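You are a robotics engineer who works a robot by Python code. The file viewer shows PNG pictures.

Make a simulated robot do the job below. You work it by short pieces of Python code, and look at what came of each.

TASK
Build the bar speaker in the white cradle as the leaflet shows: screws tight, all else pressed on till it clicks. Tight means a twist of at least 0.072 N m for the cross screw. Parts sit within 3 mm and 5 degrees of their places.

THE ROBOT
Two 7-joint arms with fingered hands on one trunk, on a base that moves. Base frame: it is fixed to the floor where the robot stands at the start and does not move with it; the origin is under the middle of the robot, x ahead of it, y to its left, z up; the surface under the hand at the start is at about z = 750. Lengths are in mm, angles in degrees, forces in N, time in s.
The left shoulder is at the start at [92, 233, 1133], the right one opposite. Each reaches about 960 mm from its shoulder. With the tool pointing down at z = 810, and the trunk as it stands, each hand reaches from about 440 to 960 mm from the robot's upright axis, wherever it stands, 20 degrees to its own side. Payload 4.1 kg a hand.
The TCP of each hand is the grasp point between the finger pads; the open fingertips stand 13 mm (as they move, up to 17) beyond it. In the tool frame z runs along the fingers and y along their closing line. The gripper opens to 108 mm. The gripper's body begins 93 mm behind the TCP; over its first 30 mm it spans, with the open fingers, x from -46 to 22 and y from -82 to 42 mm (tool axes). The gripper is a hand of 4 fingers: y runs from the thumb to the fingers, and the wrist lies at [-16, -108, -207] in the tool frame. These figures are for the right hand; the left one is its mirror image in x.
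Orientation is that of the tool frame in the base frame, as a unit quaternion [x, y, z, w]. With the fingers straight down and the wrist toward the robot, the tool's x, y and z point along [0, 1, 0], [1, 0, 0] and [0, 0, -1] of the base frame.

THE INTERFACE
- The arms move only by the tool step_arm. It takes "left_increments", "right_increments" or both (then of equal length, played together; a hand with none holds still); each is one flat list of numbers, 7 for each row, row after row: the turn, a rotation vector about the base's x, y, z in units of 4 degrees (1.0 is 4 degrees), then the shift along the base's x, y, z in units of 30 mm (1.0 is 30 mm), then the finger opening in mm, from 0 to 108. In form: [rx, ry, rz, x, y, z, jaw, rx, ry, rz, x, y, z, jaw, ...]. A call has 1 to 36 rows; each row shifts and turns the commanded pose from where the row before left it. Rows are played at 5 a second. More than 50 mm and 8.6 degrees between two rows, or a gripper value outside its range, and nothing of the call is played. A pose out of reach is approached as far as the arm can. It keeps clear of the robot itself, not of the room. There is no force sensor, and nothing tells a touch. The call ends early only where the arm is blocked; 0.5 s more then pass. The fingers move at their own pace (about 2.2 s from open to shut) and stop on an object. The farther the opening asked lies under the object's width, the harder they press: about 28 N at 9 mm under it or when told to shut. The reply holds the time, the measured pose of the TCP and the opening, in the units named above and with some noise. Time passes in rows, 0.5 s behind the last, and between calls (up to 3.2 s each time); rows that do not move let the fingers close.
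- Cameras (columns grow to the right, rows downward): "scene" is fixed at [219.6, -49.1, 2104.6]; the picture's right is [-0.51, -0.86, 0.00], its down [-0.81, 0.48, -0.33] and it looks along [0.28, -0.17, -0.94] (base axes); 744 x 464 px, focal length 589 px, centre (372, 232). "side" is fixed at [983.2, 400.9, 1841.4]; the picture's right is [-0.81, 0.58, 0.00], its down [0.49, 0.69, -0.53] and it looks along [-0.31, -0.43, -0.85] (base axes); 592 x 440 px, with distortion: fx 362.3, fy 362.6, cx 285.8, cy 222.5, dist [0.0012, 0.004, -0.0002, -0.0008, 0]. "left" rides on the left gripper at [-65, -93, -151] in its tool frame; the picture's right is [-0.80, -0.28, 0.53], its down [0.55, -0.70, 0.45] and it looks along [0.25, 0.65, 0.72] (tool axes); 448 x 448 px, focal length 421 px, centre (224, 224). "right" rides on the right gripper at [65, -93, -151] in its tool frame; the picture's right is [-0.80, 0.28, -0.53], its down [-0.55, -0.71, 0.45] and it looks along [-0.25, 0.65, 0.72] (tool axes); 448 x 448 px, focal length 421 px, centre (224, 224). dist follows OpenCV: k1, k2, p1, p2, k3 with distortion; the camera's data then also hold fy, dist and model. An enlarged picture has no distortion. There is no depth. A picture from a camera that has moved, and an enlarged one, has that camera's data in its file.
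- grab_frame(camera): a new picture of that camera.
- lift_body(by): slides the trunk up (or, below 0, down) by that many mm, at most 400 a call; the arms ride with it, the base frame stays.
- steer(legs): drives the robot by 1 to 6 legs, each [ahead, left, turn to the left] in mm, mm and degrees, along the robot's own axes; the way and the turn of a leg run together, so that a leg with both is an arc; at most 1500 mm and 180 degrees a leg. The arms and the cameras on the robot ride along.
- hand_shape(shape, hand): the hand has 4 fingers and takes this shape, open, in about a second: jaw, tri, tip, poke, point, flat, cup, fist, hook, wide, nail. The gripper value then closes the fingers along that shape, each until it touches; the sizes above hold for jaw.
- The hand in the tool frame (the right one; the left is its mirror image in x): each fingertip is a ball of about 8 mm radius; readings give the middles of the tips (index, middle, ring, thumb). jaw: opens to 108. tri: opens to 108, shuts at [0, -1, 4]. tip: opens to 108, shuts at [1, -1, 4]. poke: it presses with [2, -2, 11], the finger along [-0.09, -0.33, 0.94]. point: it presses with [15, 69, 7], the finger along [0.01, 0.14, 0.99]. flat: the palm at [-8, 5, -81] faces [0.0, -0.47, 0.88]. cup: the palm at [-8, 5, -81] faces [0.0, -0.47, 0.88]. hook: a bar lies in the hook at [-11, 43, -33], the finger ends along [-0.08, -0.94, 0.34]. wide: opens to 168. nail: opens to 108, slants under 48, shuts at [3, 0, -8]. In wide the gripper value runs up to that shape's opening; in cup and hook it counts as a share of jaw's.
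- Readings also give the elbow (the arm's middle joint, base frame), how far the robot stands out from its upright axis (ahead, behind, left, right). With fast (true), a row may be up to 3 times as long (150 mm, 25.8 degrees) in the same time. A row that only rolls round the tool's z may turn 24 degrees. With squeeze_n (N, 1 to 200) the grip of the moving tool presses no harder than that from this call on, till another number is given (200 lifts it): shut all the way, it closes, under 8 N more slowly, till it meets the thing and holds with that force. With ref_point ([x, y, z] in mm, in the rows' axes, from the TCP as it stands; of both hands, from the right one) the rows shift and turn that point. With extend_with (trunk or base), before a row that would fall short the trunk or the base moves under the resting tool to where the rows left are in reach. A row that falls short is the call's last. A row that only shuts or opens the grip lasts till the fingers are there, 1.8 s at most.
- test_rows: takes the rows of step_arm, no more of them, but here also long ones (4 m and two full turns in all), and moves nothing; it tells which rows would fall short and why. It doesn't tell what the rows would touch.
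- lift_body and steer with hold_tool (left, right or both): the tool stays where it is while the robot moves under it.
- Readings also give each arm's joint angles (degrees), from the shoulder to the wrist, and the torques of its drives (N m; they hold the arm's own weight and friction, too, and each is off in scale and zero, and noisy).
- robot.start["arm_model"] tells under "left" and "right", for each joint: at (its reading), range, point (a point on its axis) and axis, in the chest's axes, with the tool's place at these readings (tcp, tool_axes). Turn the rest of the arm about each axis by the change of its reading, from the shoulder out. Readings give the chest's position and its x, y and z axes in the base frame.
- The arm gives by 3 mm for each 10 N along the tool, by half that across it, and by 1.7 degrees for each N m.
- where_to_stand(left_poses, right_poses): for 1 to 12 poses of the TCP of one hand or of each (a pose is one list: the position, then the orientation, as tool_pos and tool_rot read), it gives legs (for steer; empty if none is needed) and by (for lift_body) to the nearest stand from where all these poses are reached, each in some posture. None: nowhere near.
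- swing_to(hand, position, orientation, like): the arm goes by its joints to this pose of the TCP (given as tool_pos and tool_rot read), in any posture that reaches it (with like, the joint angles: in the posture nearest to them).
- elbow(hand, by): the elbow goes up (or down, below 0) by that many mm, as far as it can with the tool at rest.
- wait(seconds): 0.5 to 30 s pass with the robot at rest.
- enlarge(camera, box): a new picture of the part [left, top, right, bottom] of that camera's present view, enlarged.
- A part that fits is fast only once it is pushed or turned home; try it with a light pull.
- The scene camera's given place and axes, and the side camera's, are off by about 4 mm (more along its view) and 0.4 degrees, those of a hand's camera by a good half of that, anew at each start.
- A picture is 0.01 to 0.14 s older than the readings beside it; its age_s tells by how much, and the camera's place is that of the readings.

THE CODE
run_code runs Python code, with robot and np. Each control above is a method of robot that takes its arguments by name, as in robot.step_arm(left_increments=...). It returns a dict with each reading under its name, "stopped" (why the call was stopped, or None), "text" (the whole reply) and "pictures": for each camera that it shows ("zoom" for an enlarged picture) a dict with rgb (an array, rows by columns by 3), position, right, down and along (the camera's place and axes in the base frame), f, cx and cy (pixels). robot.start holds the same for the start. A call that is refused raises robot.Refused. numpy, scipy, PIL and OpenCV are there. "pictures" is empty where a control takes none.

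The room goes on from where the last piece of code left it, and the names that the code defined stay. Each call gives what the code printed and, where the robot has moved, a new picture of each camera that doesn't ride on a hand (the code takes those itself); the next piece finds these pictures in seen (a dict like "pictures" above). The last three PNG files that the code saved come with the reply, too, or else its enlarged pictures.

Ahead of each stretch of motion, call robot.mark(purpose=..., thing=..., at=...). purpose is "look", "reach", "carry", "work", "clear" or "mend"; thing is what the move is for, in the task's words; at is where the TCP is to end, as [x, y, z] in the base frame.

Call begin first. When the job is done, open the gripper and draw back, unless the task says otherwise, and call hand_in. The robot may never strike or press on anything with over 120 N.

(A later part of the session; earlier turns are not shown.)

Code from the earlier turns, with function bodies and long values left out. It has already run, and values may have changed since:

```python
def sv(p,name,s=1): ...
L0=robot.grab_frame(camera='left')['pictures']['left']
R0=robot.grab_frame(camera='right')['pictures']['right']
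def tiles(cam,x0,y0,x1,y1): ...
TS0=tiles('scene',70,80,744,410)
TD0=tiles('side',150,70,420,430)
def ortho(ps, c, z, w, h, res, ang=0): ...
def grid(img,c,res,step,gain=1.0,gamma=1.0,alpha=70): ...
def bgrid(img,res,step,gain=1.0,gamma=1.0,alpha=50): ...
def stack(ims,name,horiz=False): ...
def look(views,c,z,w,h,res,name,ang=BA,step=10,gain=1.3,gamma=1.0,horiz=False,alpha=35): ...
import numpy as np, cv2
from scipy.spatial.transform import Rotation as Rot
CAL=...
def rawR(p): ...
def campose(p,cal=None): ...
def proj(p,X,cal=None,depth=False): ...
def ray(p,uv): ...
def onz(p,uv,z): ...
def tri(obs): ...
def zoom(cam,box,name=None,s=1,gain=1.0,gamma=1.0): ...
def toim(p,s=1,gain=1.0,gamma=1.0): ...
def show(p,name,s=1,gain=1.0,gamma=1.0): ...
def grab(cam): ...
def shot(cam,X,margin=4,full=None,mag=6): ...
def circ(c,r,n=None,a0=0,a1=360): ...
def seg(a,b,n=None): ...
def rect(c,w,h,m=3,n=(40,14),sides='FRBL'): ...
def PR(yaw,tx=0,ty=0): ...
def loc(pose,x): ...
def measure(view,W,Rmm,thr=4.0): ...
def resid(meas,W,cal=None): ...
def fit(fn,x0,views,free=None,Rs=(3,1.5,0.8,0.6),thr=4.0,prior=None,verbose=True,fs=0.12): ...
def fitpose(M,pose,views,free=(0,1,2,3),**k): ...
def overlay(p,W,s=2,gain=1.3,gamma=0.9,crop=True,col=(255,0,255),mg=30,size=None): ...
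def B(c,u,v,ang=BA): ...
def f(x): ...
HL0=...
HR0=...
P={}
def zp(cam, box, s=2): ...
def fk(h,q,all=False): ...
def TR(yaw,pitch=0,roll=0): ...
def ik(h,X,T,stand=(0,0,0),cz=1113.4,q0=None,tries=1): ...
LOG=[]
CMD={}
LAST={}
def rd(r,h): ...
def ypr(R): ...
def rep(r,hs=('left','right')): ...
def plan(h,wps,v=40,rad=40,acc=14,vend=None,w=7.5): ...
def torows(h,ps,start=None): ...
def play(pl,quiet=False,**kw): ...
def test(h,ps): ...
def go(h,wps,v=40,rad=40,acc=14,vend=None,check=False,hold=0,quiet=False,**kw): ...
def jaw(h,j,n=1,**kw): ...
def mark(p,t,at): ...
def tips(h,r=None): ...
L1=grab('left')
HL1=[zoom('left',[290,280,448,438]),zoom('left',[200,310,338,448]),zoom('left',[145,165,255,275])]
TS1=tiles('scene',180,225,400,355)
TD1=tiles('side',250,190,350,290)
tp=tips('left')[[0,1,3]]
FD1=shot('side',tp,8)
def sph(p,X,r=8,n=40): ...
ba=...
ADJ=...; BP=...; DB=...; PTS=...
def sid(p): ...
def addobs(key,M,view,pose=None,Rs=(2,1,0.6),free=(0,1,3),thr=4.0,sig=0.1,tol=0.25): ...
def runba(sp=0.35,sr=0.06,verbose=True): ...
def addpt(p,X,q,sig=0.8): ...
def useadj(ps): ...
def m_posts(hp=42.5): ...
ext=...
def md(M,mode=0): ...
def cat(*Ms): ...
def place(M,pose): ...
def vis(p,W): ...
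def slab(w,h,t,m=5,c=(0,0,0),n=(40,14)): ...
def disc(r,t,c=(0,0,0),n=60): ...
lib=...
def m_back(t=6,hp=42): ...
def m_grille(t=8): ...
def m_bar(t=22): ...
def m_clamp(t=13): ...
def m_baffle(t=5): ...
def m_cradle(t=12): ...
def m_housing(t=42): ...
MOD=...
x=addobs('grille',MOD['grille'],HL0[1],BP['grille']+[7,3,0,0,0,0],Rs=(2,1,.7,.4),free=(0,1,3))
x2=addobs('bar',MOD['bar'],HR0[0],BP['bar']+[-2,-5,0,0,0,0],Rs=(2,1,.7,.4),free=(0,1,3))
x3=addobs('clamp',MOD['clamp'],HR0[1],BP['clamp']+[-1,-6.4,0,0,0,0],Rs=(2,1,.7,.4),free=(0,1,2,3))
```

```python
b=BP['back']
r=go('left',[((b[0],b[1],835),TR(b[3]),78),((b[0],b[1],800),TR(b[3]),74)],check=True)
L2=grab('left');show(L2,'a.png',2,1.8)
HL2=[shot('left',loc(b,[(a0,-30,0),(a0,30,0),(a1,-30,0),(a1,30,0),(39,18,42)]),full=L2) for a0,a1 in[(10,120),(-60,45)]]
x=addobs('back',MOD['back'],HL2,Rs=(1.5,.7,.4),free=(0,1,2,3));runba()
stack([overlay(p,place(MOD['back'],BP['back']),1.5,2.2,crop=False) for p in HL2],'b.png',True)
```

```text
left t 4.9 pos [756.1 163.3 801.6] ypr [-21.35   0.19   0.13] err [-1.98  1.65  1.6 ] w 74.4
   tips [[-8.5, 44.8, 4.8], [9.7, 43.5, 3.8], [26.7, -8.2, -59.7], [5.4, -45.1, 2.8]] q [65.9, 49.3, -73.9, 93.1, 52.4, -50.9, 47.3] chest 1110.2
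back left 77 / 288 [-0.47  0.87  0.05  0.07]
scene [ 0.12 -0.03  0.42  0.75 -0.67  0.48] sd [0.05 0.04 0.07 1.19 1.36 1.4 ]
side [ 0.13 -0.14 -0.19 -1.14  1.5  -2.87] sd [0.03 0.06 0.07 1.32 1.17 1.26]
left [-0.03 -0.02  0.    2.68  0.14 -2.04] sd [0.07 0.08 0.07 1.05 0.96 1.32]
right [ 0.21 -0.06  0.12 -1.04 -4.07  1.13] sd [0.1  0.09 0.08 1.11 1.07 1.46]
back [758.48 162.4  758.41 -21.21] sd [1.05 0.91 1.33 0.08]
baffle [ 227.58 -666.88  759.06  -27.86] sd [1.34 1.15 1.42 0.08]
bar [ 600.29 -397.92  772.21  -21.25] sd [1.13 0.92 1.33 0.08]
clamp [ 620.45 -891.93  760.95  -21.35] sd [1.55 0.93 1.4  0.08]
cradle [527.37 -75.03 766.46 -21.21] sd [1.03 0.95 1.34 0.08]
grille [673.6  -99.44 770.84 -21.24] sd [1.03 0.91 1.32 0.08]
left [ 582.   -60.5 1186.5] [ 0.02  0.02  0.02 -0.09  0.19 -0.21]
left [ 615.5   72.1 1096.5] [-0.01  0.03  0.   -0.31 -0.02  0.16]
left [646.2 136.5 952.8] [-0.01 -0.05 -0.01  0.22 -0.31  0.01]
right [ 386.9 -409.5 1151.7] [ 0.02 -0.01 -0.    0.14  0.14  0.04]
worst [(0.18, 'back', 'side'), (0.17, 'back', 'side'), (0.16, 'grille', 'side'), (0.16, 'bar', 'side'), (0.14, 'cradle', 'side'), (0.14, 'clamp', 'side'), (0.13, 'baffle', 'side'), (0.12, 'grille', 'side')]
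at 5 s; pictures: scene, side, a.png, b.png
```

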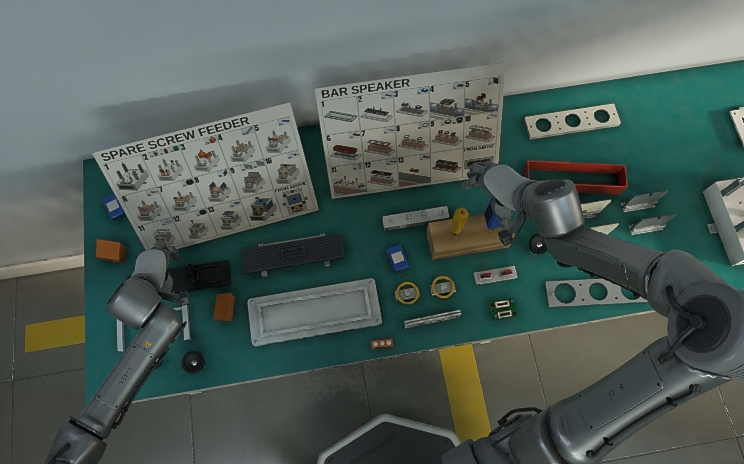

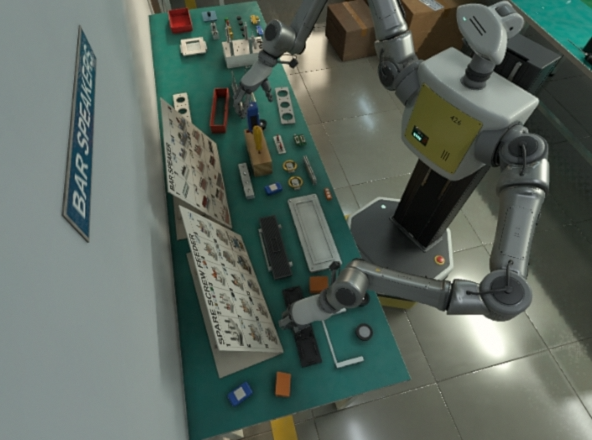

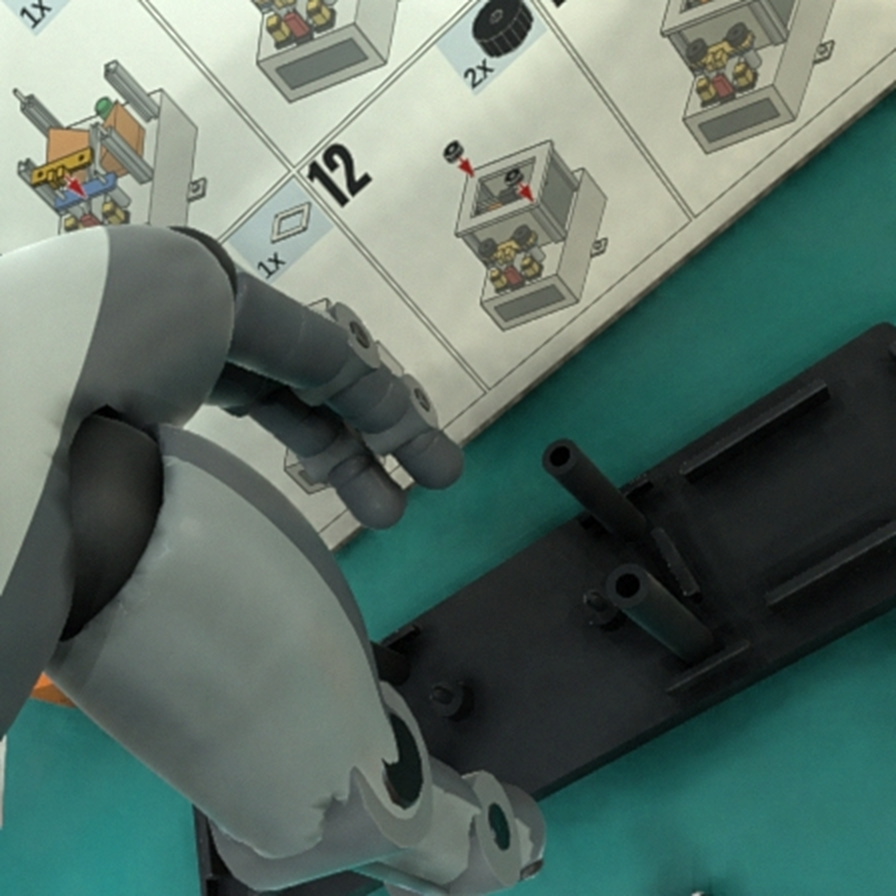

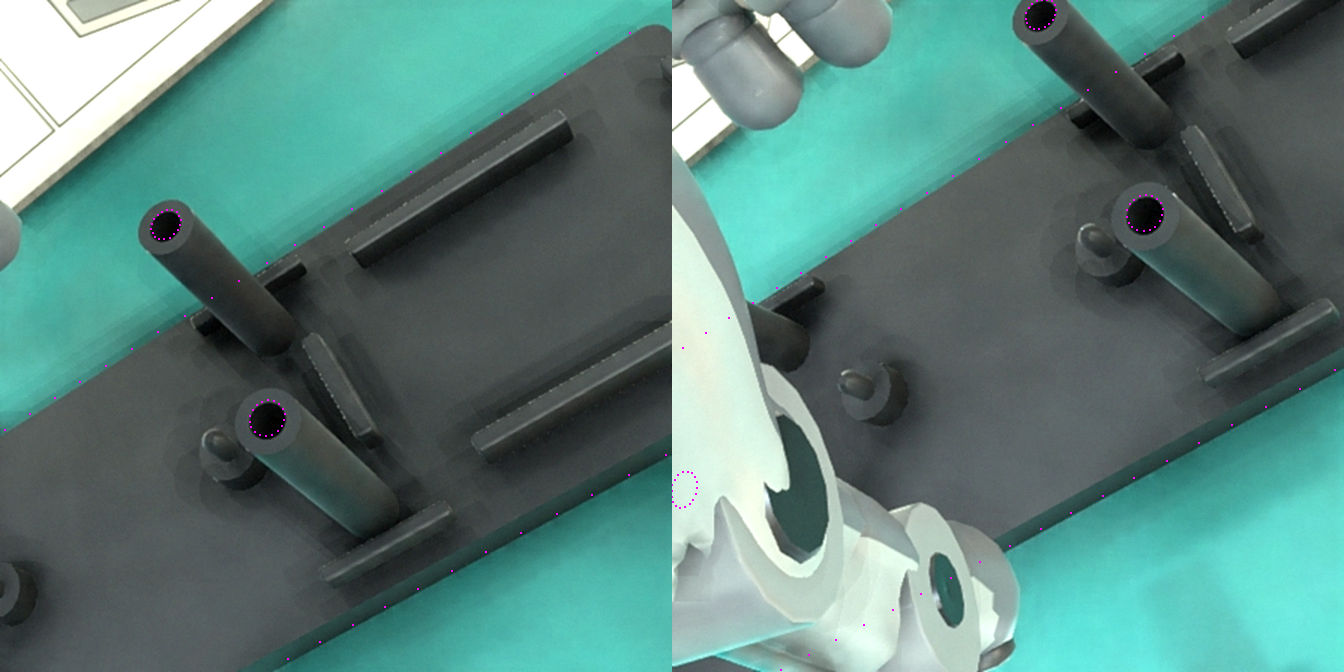

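```python
for r,p,h in [(robot.start,L0,'left'),(LOG[1],L1,'left'),(LOG[2],L2,'left'),(robot.start,R0,'right')]:
    X,R=rd(r,h);print(R.T@(p['position']-X),np.degrees(Rot.from_matrix(R.T@rawR(p)).as_rotvec()))
useadj(HL2);useadj(HL1)
b=BP['back'];Rb=PR(*b[3:6])
def inpart(pose,X): return (np.asarray(X)-pose[:3])@PR(*pose[3:6])
# pin tip, standoff, rib by the two hand views
def px(p,u,v,s=1.5,ox=0): return np.array([(u-ox)/s,v/s])
for nm,o in [('pin tip L',[(HL1[1],px(0,911,401,1.5,672)),(HL2[1],px(0,848,377,1.5,672))]),('pin tip R',[(HL1[1],px(0,1159,305,1.5,672)),(HL2[1],px(0,1089,233,1.5,672))])]:
    X,e=tri(o);print(nm,inpart(b,X),e)
look([HL2,TS0,TD0],b[:2],b[2],260,70,0.18,'a.png',ang=b[3],step=5,gain=2.5,alpha=25)
look([HL2,TS0,TD0],b[:2],b[2]+6,260,70,0.18,'b.png',ang=b[3],step=5,gain=2.5,alpha=25)
```

```text
[ -65.29  -91.81 -151.46] [ -34.19  -48.19 -141.4 ]
[ -65.19  -92.97 -150.67] [ -34.23  -48.25 -141.38]
[ -64.63  -93.1  -151.04] [ -34.23  -48.15 -141.42]
[  65.02  -93.92 -149.15] [-34.43  48.04 141.22]
pin tip L [-23.12   0.    12.61] [0.02 0.02]
pin tip R [24.09  0.59 10.97] [0.06 0.06]
at 5 s; pictures: a.png, b.png
```

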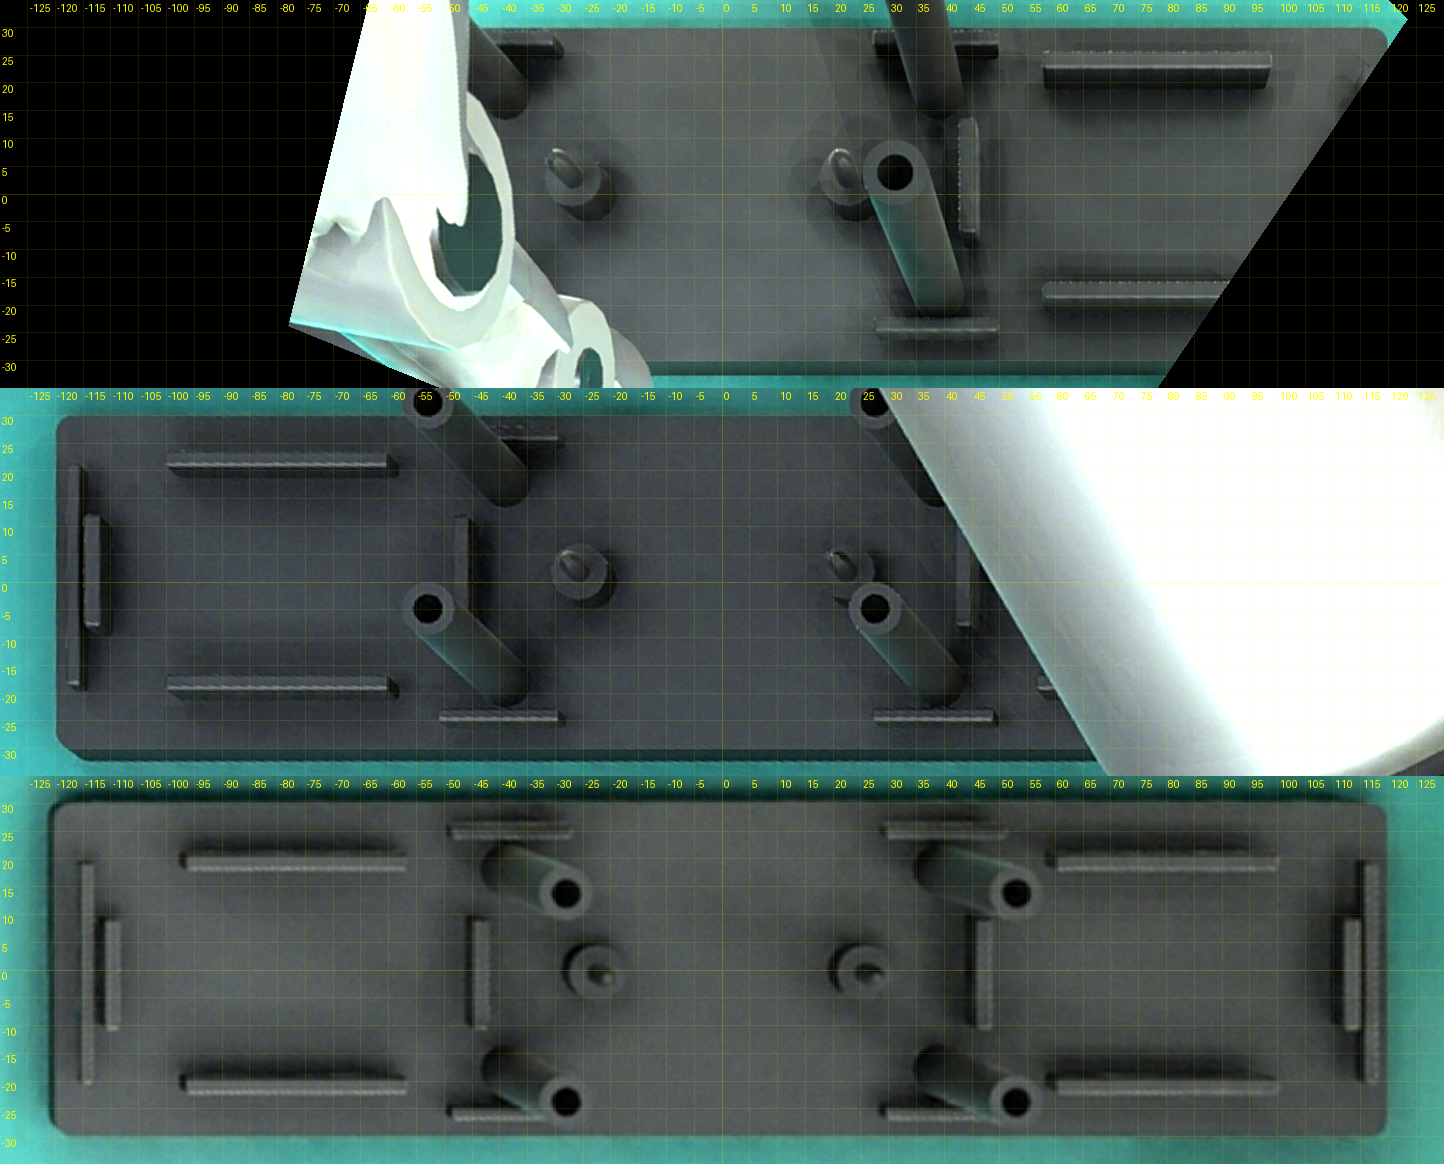

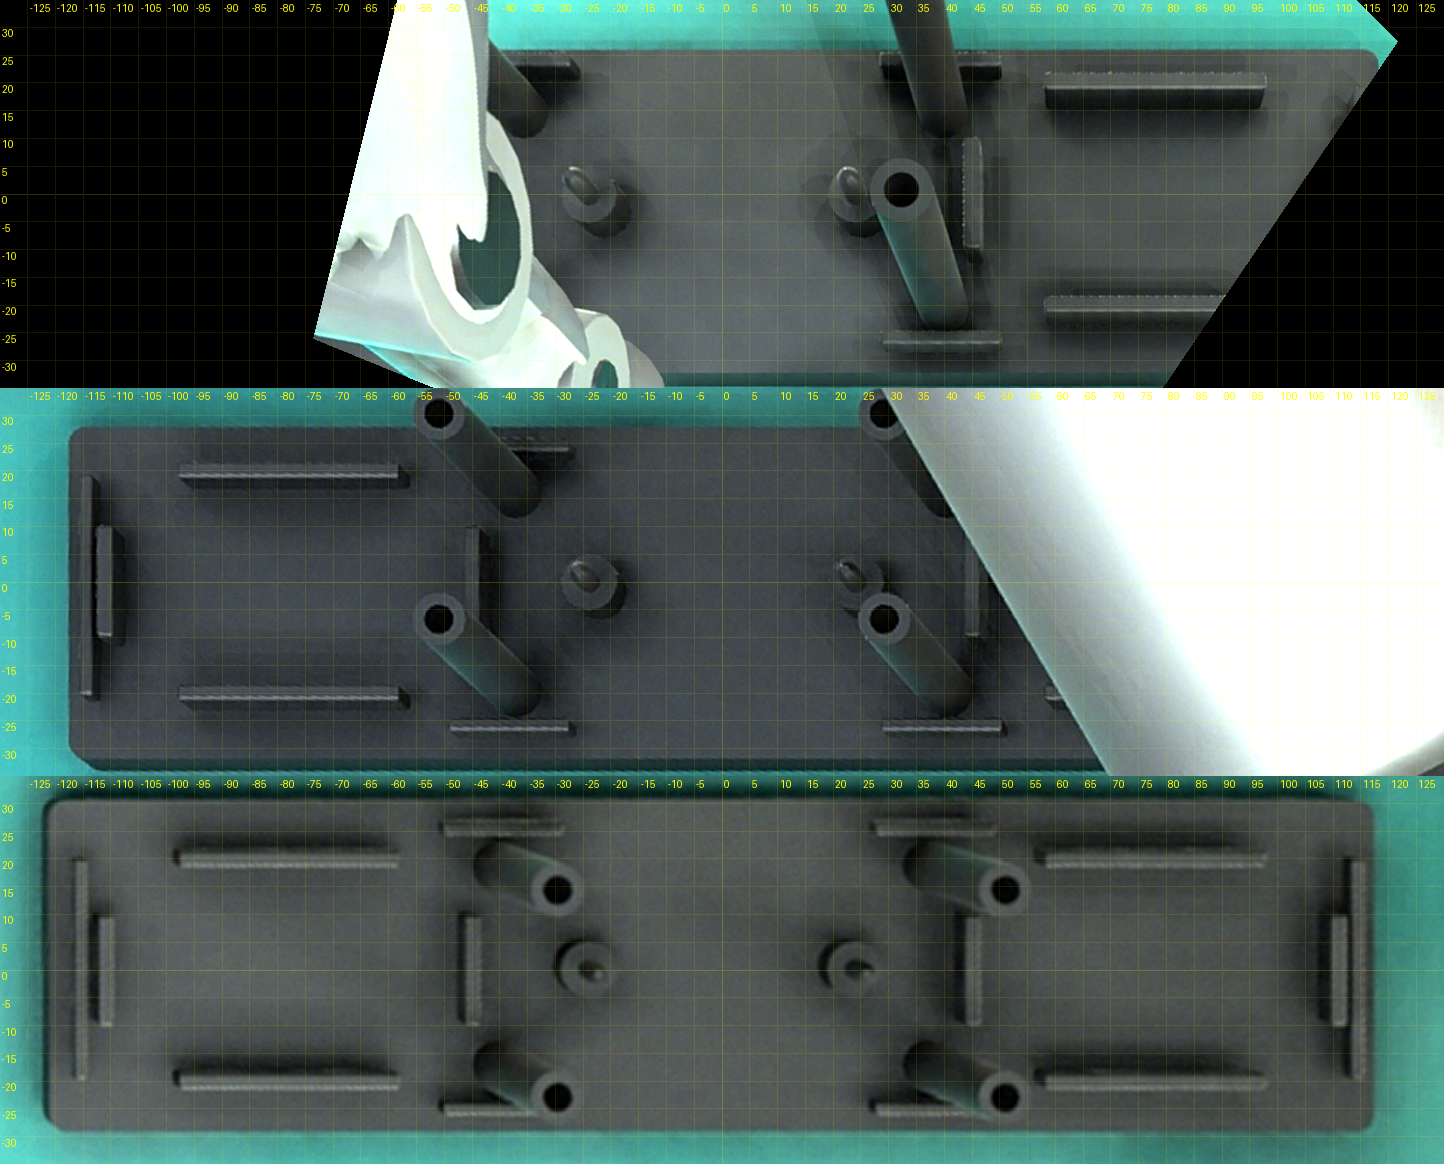

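```python
HE={'left':[],'right':[]}
for r,p,h in [(robot.start,L0,'left'),(LOG[1],L1,'left'),(LOG[2],L2,'left'),(robot.start,R0,'right')]:
    X,R=rd(r,h);HE[h].append((R.T@(p['position']-X),R.T@rawR(p)))
def he(h):
    s=-1 if h=='left' else 1;n=len(HE[h])
    t=(np.sum([a for a,b in HE[h]],0)+3*np.array([65*s,-93,-151]))/(n+3)
    return t,Rot.from_matrix([b for a,b in HE[h]]).mean().as_matrix()
def toolpose(h,p):
    t,Rc=he(h);R=rawR(p)@Rc.T;return p['position']-R@t,R
NOW={};FR={}
def now(h,quiet=False):
    p=grab(h);X,R=rd(LAST,h)
    if FR.get(h,(None,))[0]!=LAST['t']:HE[h].append((R.T@(p['position']-X),R.T@rawR(p)))
    FR[h]=(LAST['t'],p);NOW[h]=toolpose(h,p)
    if not quiet:print('now',h,NOW[h][0],ypr(NOW[h][1]),'cam-read',NOW[h][0]-X,'cam-cmd',NOW[h][0]-CMD[h][0])
    return p
def sync(h,quiet=False):
    p=now(h,quiet);CMD[h]=(NOW[h][0].copy(),NOW[h][1].copy(),CMD[h][2]);return p
sync('left')
b=BP['back'];G=loc(b,(3,0.4,0));G[2]=764.3
r=go('left',[(G,TR(b[3],-1.1),71)],v=15,acc=8)
p=now('left');print(tips('left'))
show(p,'a.png',2,1.8)
```

```text
now left [755.93 163.77 801.58] [-21.33   0.21   0.13] cam-read [-0.17  0.47 -0.02] cam-cmd [-2.14  2.12  1.58]
left t 6.0 pos [758.4 157.3 765. ] ypr [-20.93  -1.33  -0.08] err [ 0.63 -2.16  0.7 ] w 71.1
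   tips [[-9.3, 43.2, 5.2], [8.7, 43.0, 3.8], [27.2, -6.4, -60.2], [5.5, -43.1, 3.4]] q [62.2, 46.8, -73.9, 90.5, 46.7, -47.8, 49.2] chest 1110.3
now left [759.16 158.63 765.17] [-21.01  -1.33  -0.07] cam-read [0.76 1.33 0.17] cam-cmd [ 1.39 -0.83  0.87]
[[795.52 133.13 760.82]
 [801.74 150.03 762.19]
 [760.87 185.57 825.  ]
 [720.19 177.8  760.59]]
at 6 s; pictures: scene, side, a.png
```

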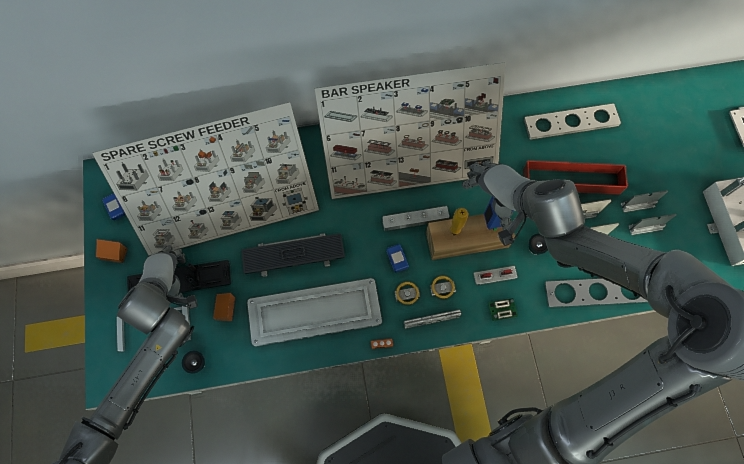

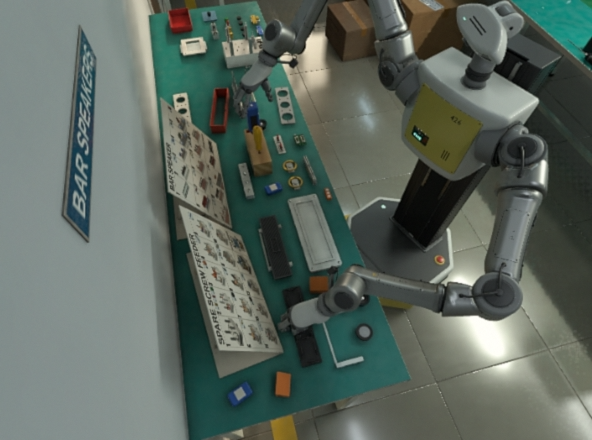

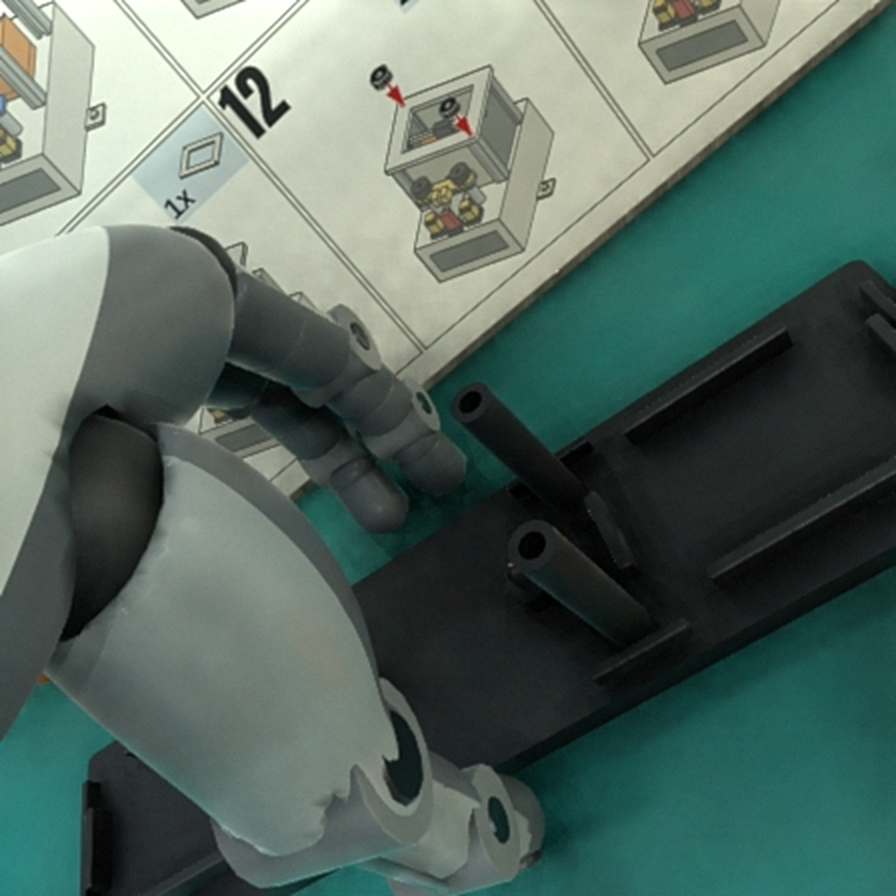

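```python
HL3=[shot('left',loc(b,[(a0,-30,0),(a0,30,0),(a1,-30,0),(a1,30,0),(39,18,42)]),full=p) for a0,a1 in[(10,120),(-20,45)]]
x=addobs('back',MOD['back'],HL3,Rs=(1.5,.7,.4),free=(0,1,2,3));runba()
r=go('left',[(CMD['left'][0]-[0,0,0.7],None,66)],quiet=True)
r=jaw('left',0,squeeze_n=14)
p=now('left');print(tips('left'));print(r['text'])
show(p,'a.png',2,1.8)
```

```text
back left 75 / 288 [ 0.61  1.04 -0.5  -0.06]
scene [ 0.13 -0.03  0.42  0.44 -0.94  0.84] sd [0.05 0.04 0.07 1.18 1.36 1.39]
side [ 0.13 -0.15 -0.19 -1.53  1.94 -3.02] sd [0.03 0.06 0.07 1.29 1.14 1.25]
left [-0.01 -0.06 -0.02  2.73 -0.17 -1.63] sd [0.06 0.07 0.07 1.03 0.93 1.29]
right [ 0.22 -0.06  0.12 -0.98 -4.42  1.7 ] sd [0.1  0.09 0.08 1.1  1.06 1.43]
back [759.22 162.5  758.21 -21.2 ] sd [1.02 0.88 1.31 0.08]
baffle [ 228.36 -666.83  758.81  -27.85] sd [1.31 1.13 1.41 0.08]
bar [ 601.05 -397.85  772.    -21.25] sd [1.1  0.9  1.32 0.08]
clamp [ 621.25 -891.87  760.76  -21.35] sd [1.51 0.91 1.39 0.08]
cradle [528.11 -74.95 766.24 -21.2 ] sd [1.   0.93 1.33 0.08]
grille [674.34 -99.37 770.63 -21.23] sd [0.99 0.88 1.31 0.08]
left [ 582.   -60.5 1186.5] [ 0.03  0.03  0.02 -0.11  0.25 -0.29]
left [ 615.5   72.1 1096.5] [ 0.01  0.04 -0.   -0.26  0.21  0.11]
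left [646.1 132.9 914.1] [-0.04 -0.03  0.02 -0.22 -0.65  0.18]
left [646.2 136.5 952.8] [-0.01 -0.04 -0.02  0.38  0.05 -0.03]
right [ 386.9 -409.5 1151.7] [ 0.02 -0.01 -0.    0.16  0.15  0.05]
worst [(0.18, 'back', 'side'), (0.17, 'back', 'side'), (0.16, 'grille', 'side'), (0.16, 'bar', 'side'), (0.14, 'cradle', 'side'), (0.14, 'clamp', 'side'), (0.13, 'baffle', 'side'), (0.12, 'grille', 'side')]
left t 8.4 pos [757.8 158.8 763.9] ypr [-20.78  -1.24  -0.02] err [ 0.03 -0.66  0.3 ] w 53.2
   tips [[-8.3, 33.6, 3.8], [9.6, 33.9, 4.0], [26.9, -6.5, -66.1], [4.5, -37.5, 2.8]] q [62.1, 46.8, -73.9, 90.3, 46.9, -47.8, 49.1] chest 1110.2
now left [758.56 158.45 763.87] [-20.82  -1.14  -0.19] cam-read [ 0.76 -0.35 -0.03] cam-cmd [ 0.79 -1.01  0.27]
[[786.34 139.09 760.83]
 [792.97 155.72 760.63]
 [759.94 186.78 829.83]
 [724.4  176.28 760.29]]
t: 8.4
left_tool_pos: [757.8, 158.8, 763.9]
left_tool_rot: [0.823, 0.568, 0.006, 0.009]
left_gripper_width: 53.2
left_shape: tri
left_fingertips: [[-8.3, 33.6, 3.8], [9.6, 33.9, 4.0], [26.9, -6.5, -66.1], [4.5, -37.5, 2.8]]
left_joint angles: [62.1, 46.8, -73.9, 90.3, 46.9, -47.8, 49.1]
left_joint torques: [24.57, 8.48, 8.55, 1.67, -0.89, 0.44, 0.23]
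left_elbow: [398.1, 437.0, 1022.9]
right_tool_pos: [480.2, -473.8, 1002.2]
right_tool_rot: [0.707, 0.707, 0.0, -0.002]
right_gripper_width: 107.8
right_shape: jaw
right_fingertips: [[9.2, 61.7, 4.3], [-10.7, 62.9, 3.9], [-28.4, 62.2, -0.1], [-7.1, -61.2, 2.2]]
right_joint angles: [-1.3, 147.0, -34.4, 131.3, 46.1, 0.1, 87.5]
right_joint torques: [10.22, 9.41, 5.95, -5.22, 0.05, -0.1, 0.07]
right_elbow: [98.5, -461.4, 1421.3]
left joints allow a turn about the tool's z of: [80.0, -130.0]
trunk travel left (down, up): [-619.0, 321.0]
robot x, y, heading: [0.5, -1.5, 0.3]
stands out: [831.0, 289.0, 509.0, 554.0]
chest position: [4.9, -0.9, 1110.2]
chest axes: [[1.0, 0.0, -0.0032], [0.0, 1.0, 0.0007], [0.0032, -0.0007, 1.0]]
at 8 s; pictures: scene, side, a.png
```

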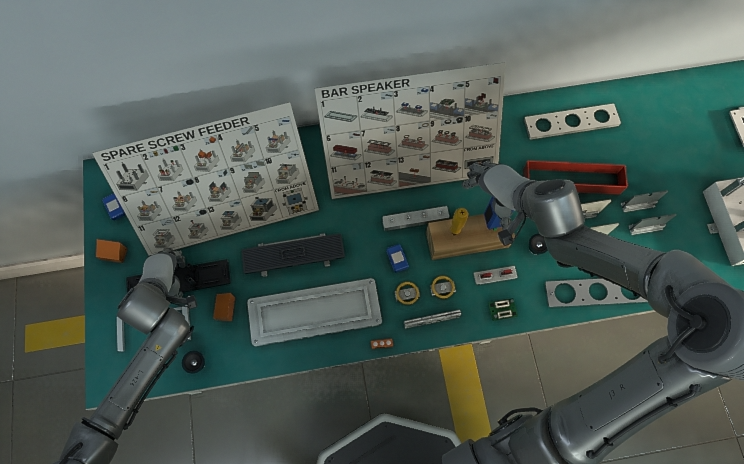

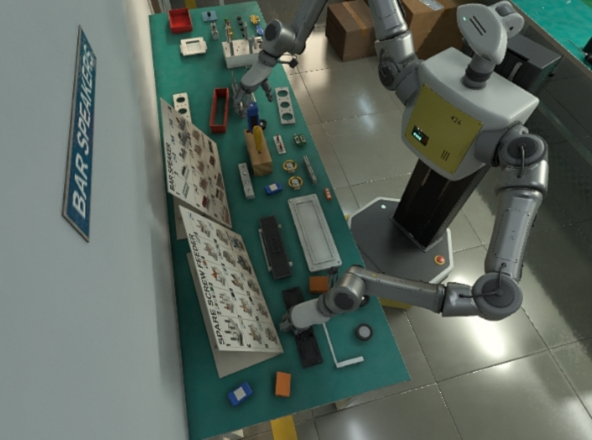

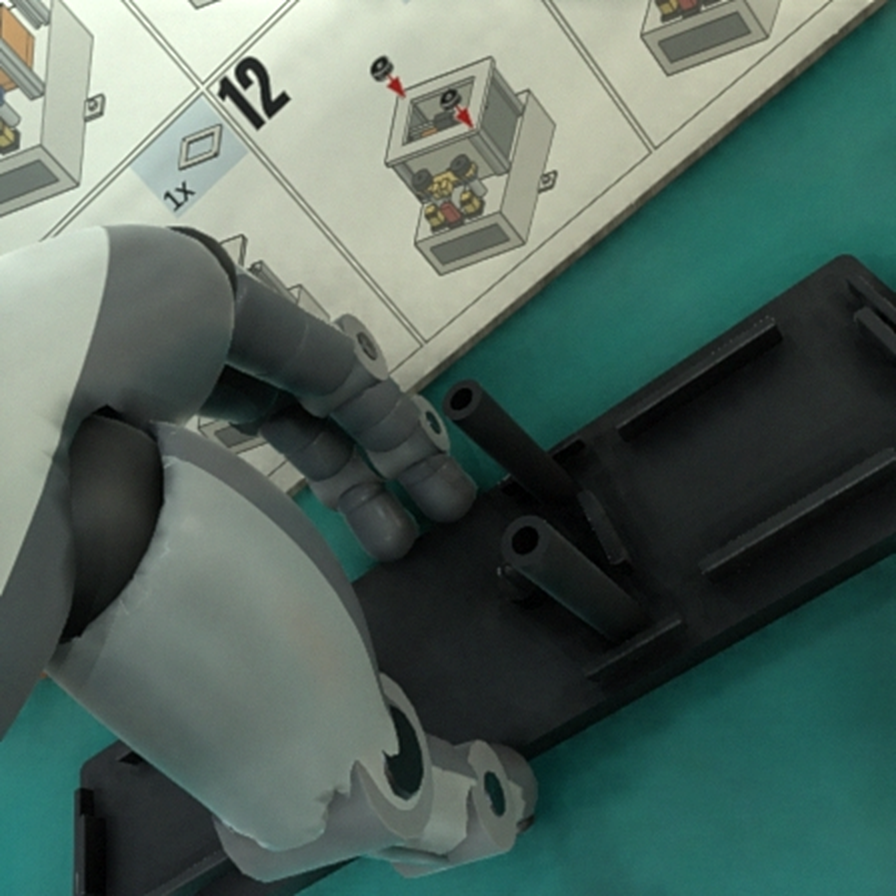

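```python
T0=NOW['left'];b=BP['back']
def held(T,rel):  # rel=(t,R) in the tool -> pose vector
    X=T[0]+T[1]@rel[0];R=T[1]@rel[1];return topose(X,R)
def topose(X,R):
    yaw=np.degrees(np.arctan2(R[1,1],R[0,1]));d=np.degrees(Rot.from_matrix(PR(yaw).T@R).as_rotvec());return np.r_[X,yaw+d[2],d[0],d[1]]
def relof(T,pose): return T[1].T@(np.asarray(pose[:3])-T[0]),T[1].T@PR(*pose[3:6])
H=[shot('left',loc(b,[(a0,-30,0),(a0,30,0),(a1,-30,0),(a1,30,0),(39,18,42)]),full=p) for a0,a1 in[(10,120),(-20,45),(-120,-60)]]
x=fitpose(MOD['back'],b,[H],range(6),Rs=(3,2,1,.5));REL=relof(T0,x);print(REL[0])
mark('carry','back plate',(528,-75,776))
X=CMD['left'][0]
r=go('left',[(X+[0,0,30],),(X+[-12,-8,72],)],v=25,acc=8)
p=now('left');x0=held(NOW['left'],REL)
H=[shot('left',loc(x0,[(a0,-30,0),(a0,30,0),(a1,-30,0),(a1,30,0),(39,18,42)]),full=p) for a0,a1 in[(10,120),(-20,45),(-120,-60)]]
x=fitpose(MOD['back'],x0,[H],range(6),Rs=(4,2,1,.5));REL=relof(NOW['left'],x);print(REL[0],x0)
overlay(p,place(MOD['back'],x),2,1.8,crop=False).save('a.png')
```

```text
[759.08 163.86 758.55 -19.92  -0.2    0.33] inliers [(78, 288, 0.04)]
[ 5.26 -1.54  5.27]
left t 10.1 pos [748.1 151.1 835.7] ypr [-20.77  -1.36  -0.24] err [ 2.33 -0.36  0.1 ] w 12.6
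   tips [[-9.4, 11.2, 5.2], [9.6, 14.2, 3.9], [27.2, -7.8, -60.1], [0.1, -15.4, 2.5]] q [66.8, 50.8, -72.1, 97.9, 51.0, -53.9, 50.7] chest 1112.6
now left [747.4  151.12 835.19] [-20.87  -1.28  -0.09] cam-read [-0.7   0.02 -0.51] cam-cmd [ 1.63 -0.34 -0.41]
[747.66 157.3  828.58 -14.41   1.08   3.1 ] inliers [(15, 288, 0.11)]
[ 5.87 -2.1   6.55] [747.95 156.53 829.88 -19.97  -0.06   0.44]
at 10 s; pictures: scene, side, a.png
```

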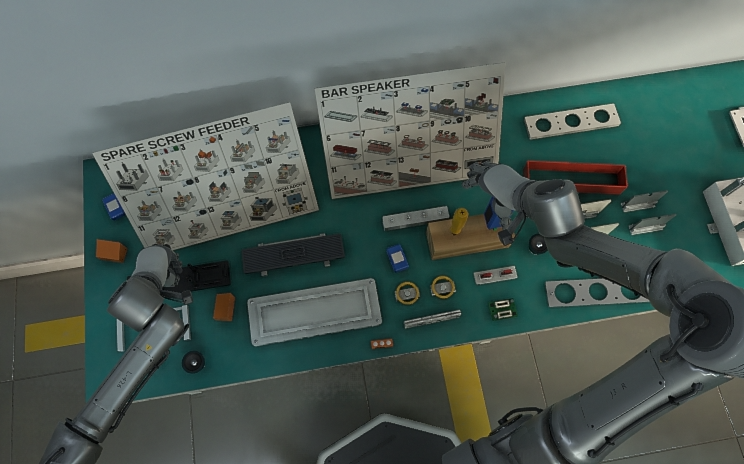

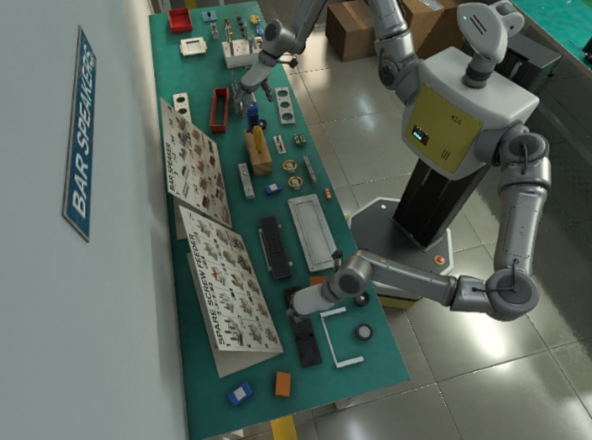

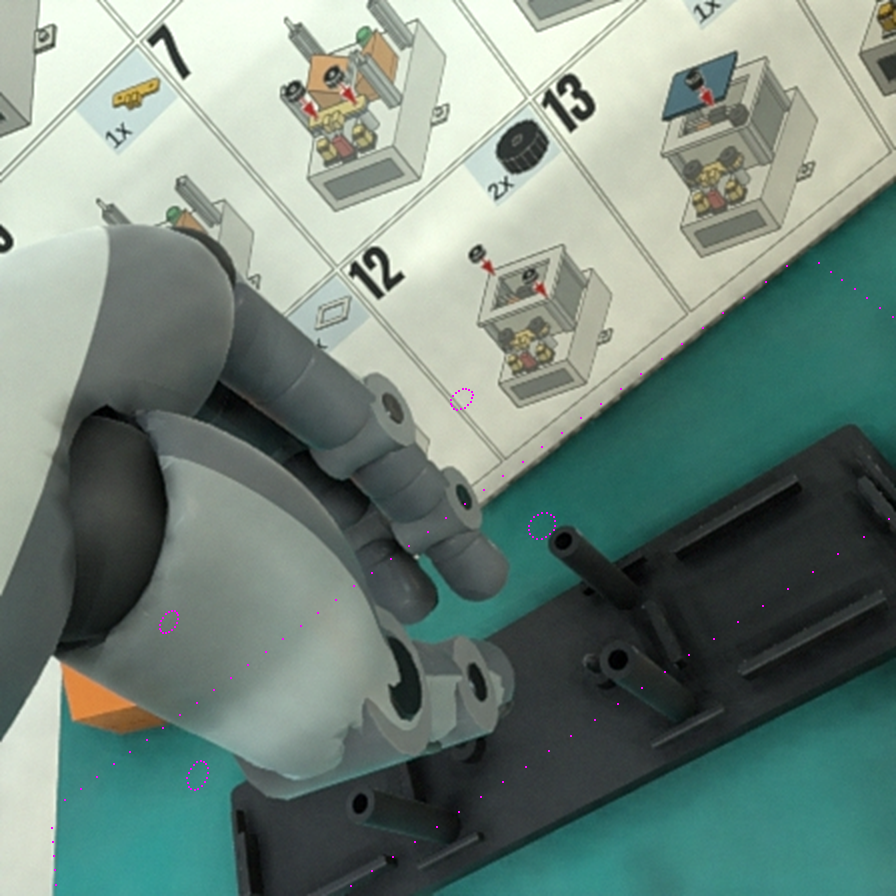

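```python
H=[shot('left',loc(b,[(a0,-30,0),(a0,30,0),(a1,-30,0),(a1,30,0),(39,18,42)]),full=p) for a0,a1 in[(10,120),(-45,45),(-120,-60)]]
x=fitpose(MOD['back'],[759.08,163.86,758.3,-19.92],[H],range(4),Rs=(4,2,1,.5))
BP['back2']=x.copy();addobs('back2',MOD['back'],H,Rs=(1,.5),free=(0,1,2,3))
for cam in('scene','side'):
    v=[shot(cam,loc(x,[(a-60,-30,0),(a+60,30,0),(a-60,30,42),(a+60,-30,0)])) for a in(-60,60)];addobs('back2',MOD['back'],v,Rs=(1.5,1,.5),free=(0,1,3))
runba(verbose=False);b=BP['back2'];print(b,CAL)
mark('mend','back plate',(758,160,761))
sync('left');G=loc(b,(3,1.5,0))
r=go('left',[(np.r_[G[:2],800],TR(b[3],-0.8),71),(np.r_[G[:2],759.0],)],v=14,acc=8,hold=2)
p=now('left');print(tips('left'),r['left_joint torques'])
```

```text
[759.55 163.74 757.8  -21.46   0.     0.  ] inliers [(105, 288, 0.05)]
back2 left 105 / 288 [-0. -0.  0. -0.]
back2 scene 87 / 288 [-0.53  0.31  0.    0.05]
back2 side 102 / 288 [-0.87  0.34  0.    0.03]
[758.98 163.74 758.28 -21.42   0.     0.  ] {'scene': array([ 0.14, -0.04,  0.42,  0.66, -0.9 ,  0.84]), 'side': array([ 0.13, -0.15, -0.18, -1.68,  1.95, -2.75]), 'left': array([ 0.01, -0.05, -0.03,  2.76, -0.31, -1.83]), 'right': array([ 0.22, -0.05,  0.12, -0.81, -4.4 ,  1.69])}
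now left [747.47 151.02 835.37] [-20.88  -1.27  -0.09] cam-read [-0.63 -0.08 -0.33] cam-cmd [ 1.7  -0.44 -0.23]
left t 12.7 pos [759.6 159.6 762.2] ypr [-21.51  -0.83  -0.01] err [ 0.32 -0.8   3.2 ] w 74.2
   tips [[-9.1, 42.8, 3.8], [8.8, 41.4, 4.0], [27.2, -7.8, -60.1], [4.4, -48.2, 1.9]] q [62.8, 46.7, -75.1, 89.6, 48.0, -47.0, 48.3] chest 1112.0
now left [758.8  158.75 763.13] [-21.44  -0.72   0.07] cam-read [-0.8  -0.85  0.93] cam-cmd [-0.49 -1.65  4.13]
[[796.13 135.42 759.02]
 [801.39 152.59 758.8 ]
 [761.51 188.09 822.18]
 [716.4  181.35 759.6 ]] [20.88, 9.24, 6.63, 0.82, -0.51, -0.29, 0.13]
at 13 s; pictures: scene, side, 141_zoom.png, 143_zoom.png, 145_zoom.png
```

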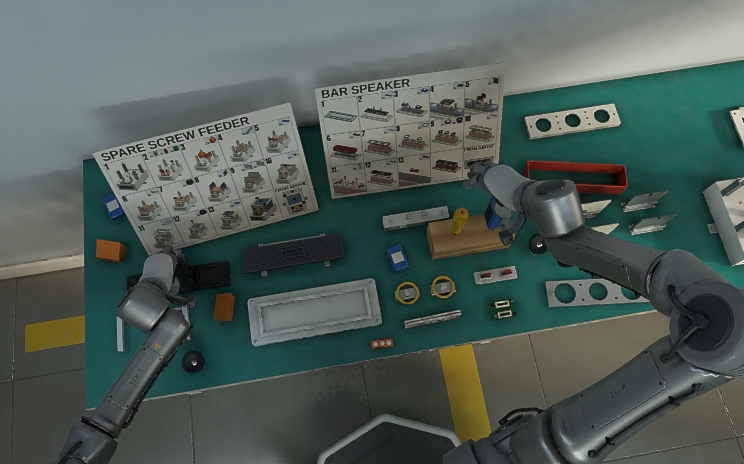

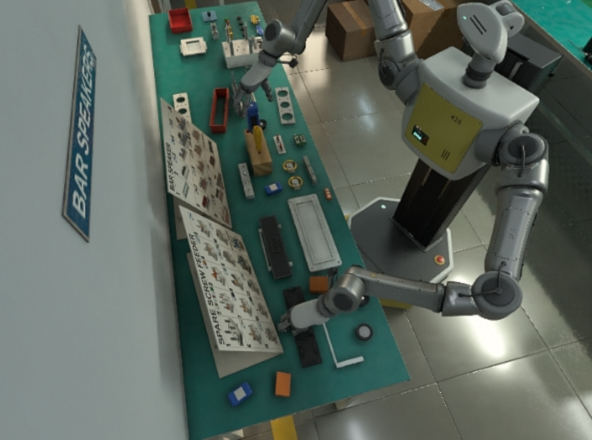

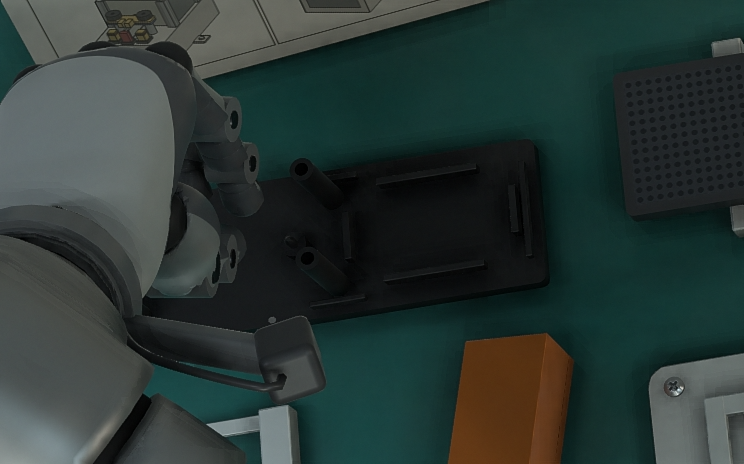

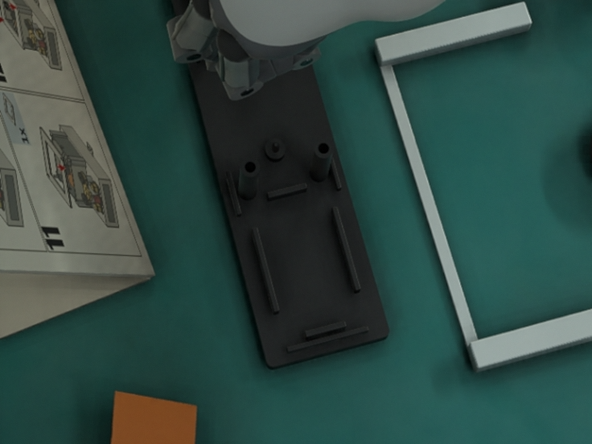

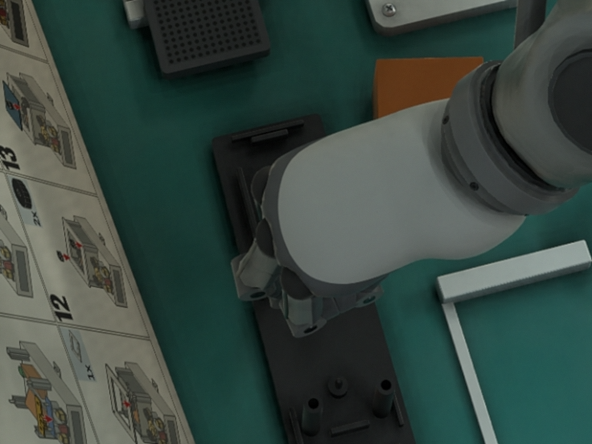

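```python
X=CMD['left'][0]
r=play({'left':[(X+[0,0,2.3],CMD['left'][1],66)]},quiet=True)
r=jaw('left',0,squeeze_n=9)
p=now('left');print(tips('left'),r['left_joint torques'])
tp=tips('left')[[0,1,3]]
z1=shot('left',tp[:2],30,full=p);z2=shot('left',tp[2:],40,full=p)
stack([overlay(z,np.vstack([sph(z,x) for x in tp]),1.6,2.5,crop=False) for z in (z1,z2)],'a.png',True)
```

```text
left t 14.1 pos [759.3 159.6 761.6] ypr [-21.51  -0.57   0.03] err [ 0.02 -0.8   0.3 ] w 58.6
   tips [[-8.3, 34.9, 4.9], [8.3, 35.3, 4.4], [27.2, -7.8, -60.1], [4.0, -39.1, 2.3]] q [62.8, 46.9, -75.0, 89.7, 48.1, -47.1, 48.2] chest 1112.1
now left [759.42 159.4  763.75] [-21.53  -0.67  -0.02] cam-read [ 0.12 -0.2   2.15] cam-cmd [ 0.14 -1.    2.45]
[[788.77 139.07 757.04]
 [795.22 154.37 757.56]
 [761.45 187.96 821.63]
 [724.41 177.65 758.91]] [21.99, 8.78, 8.32, 0.81, -0.69, 0.23, 0.22]
at 14 s; pictures: scene, side, a.png
```

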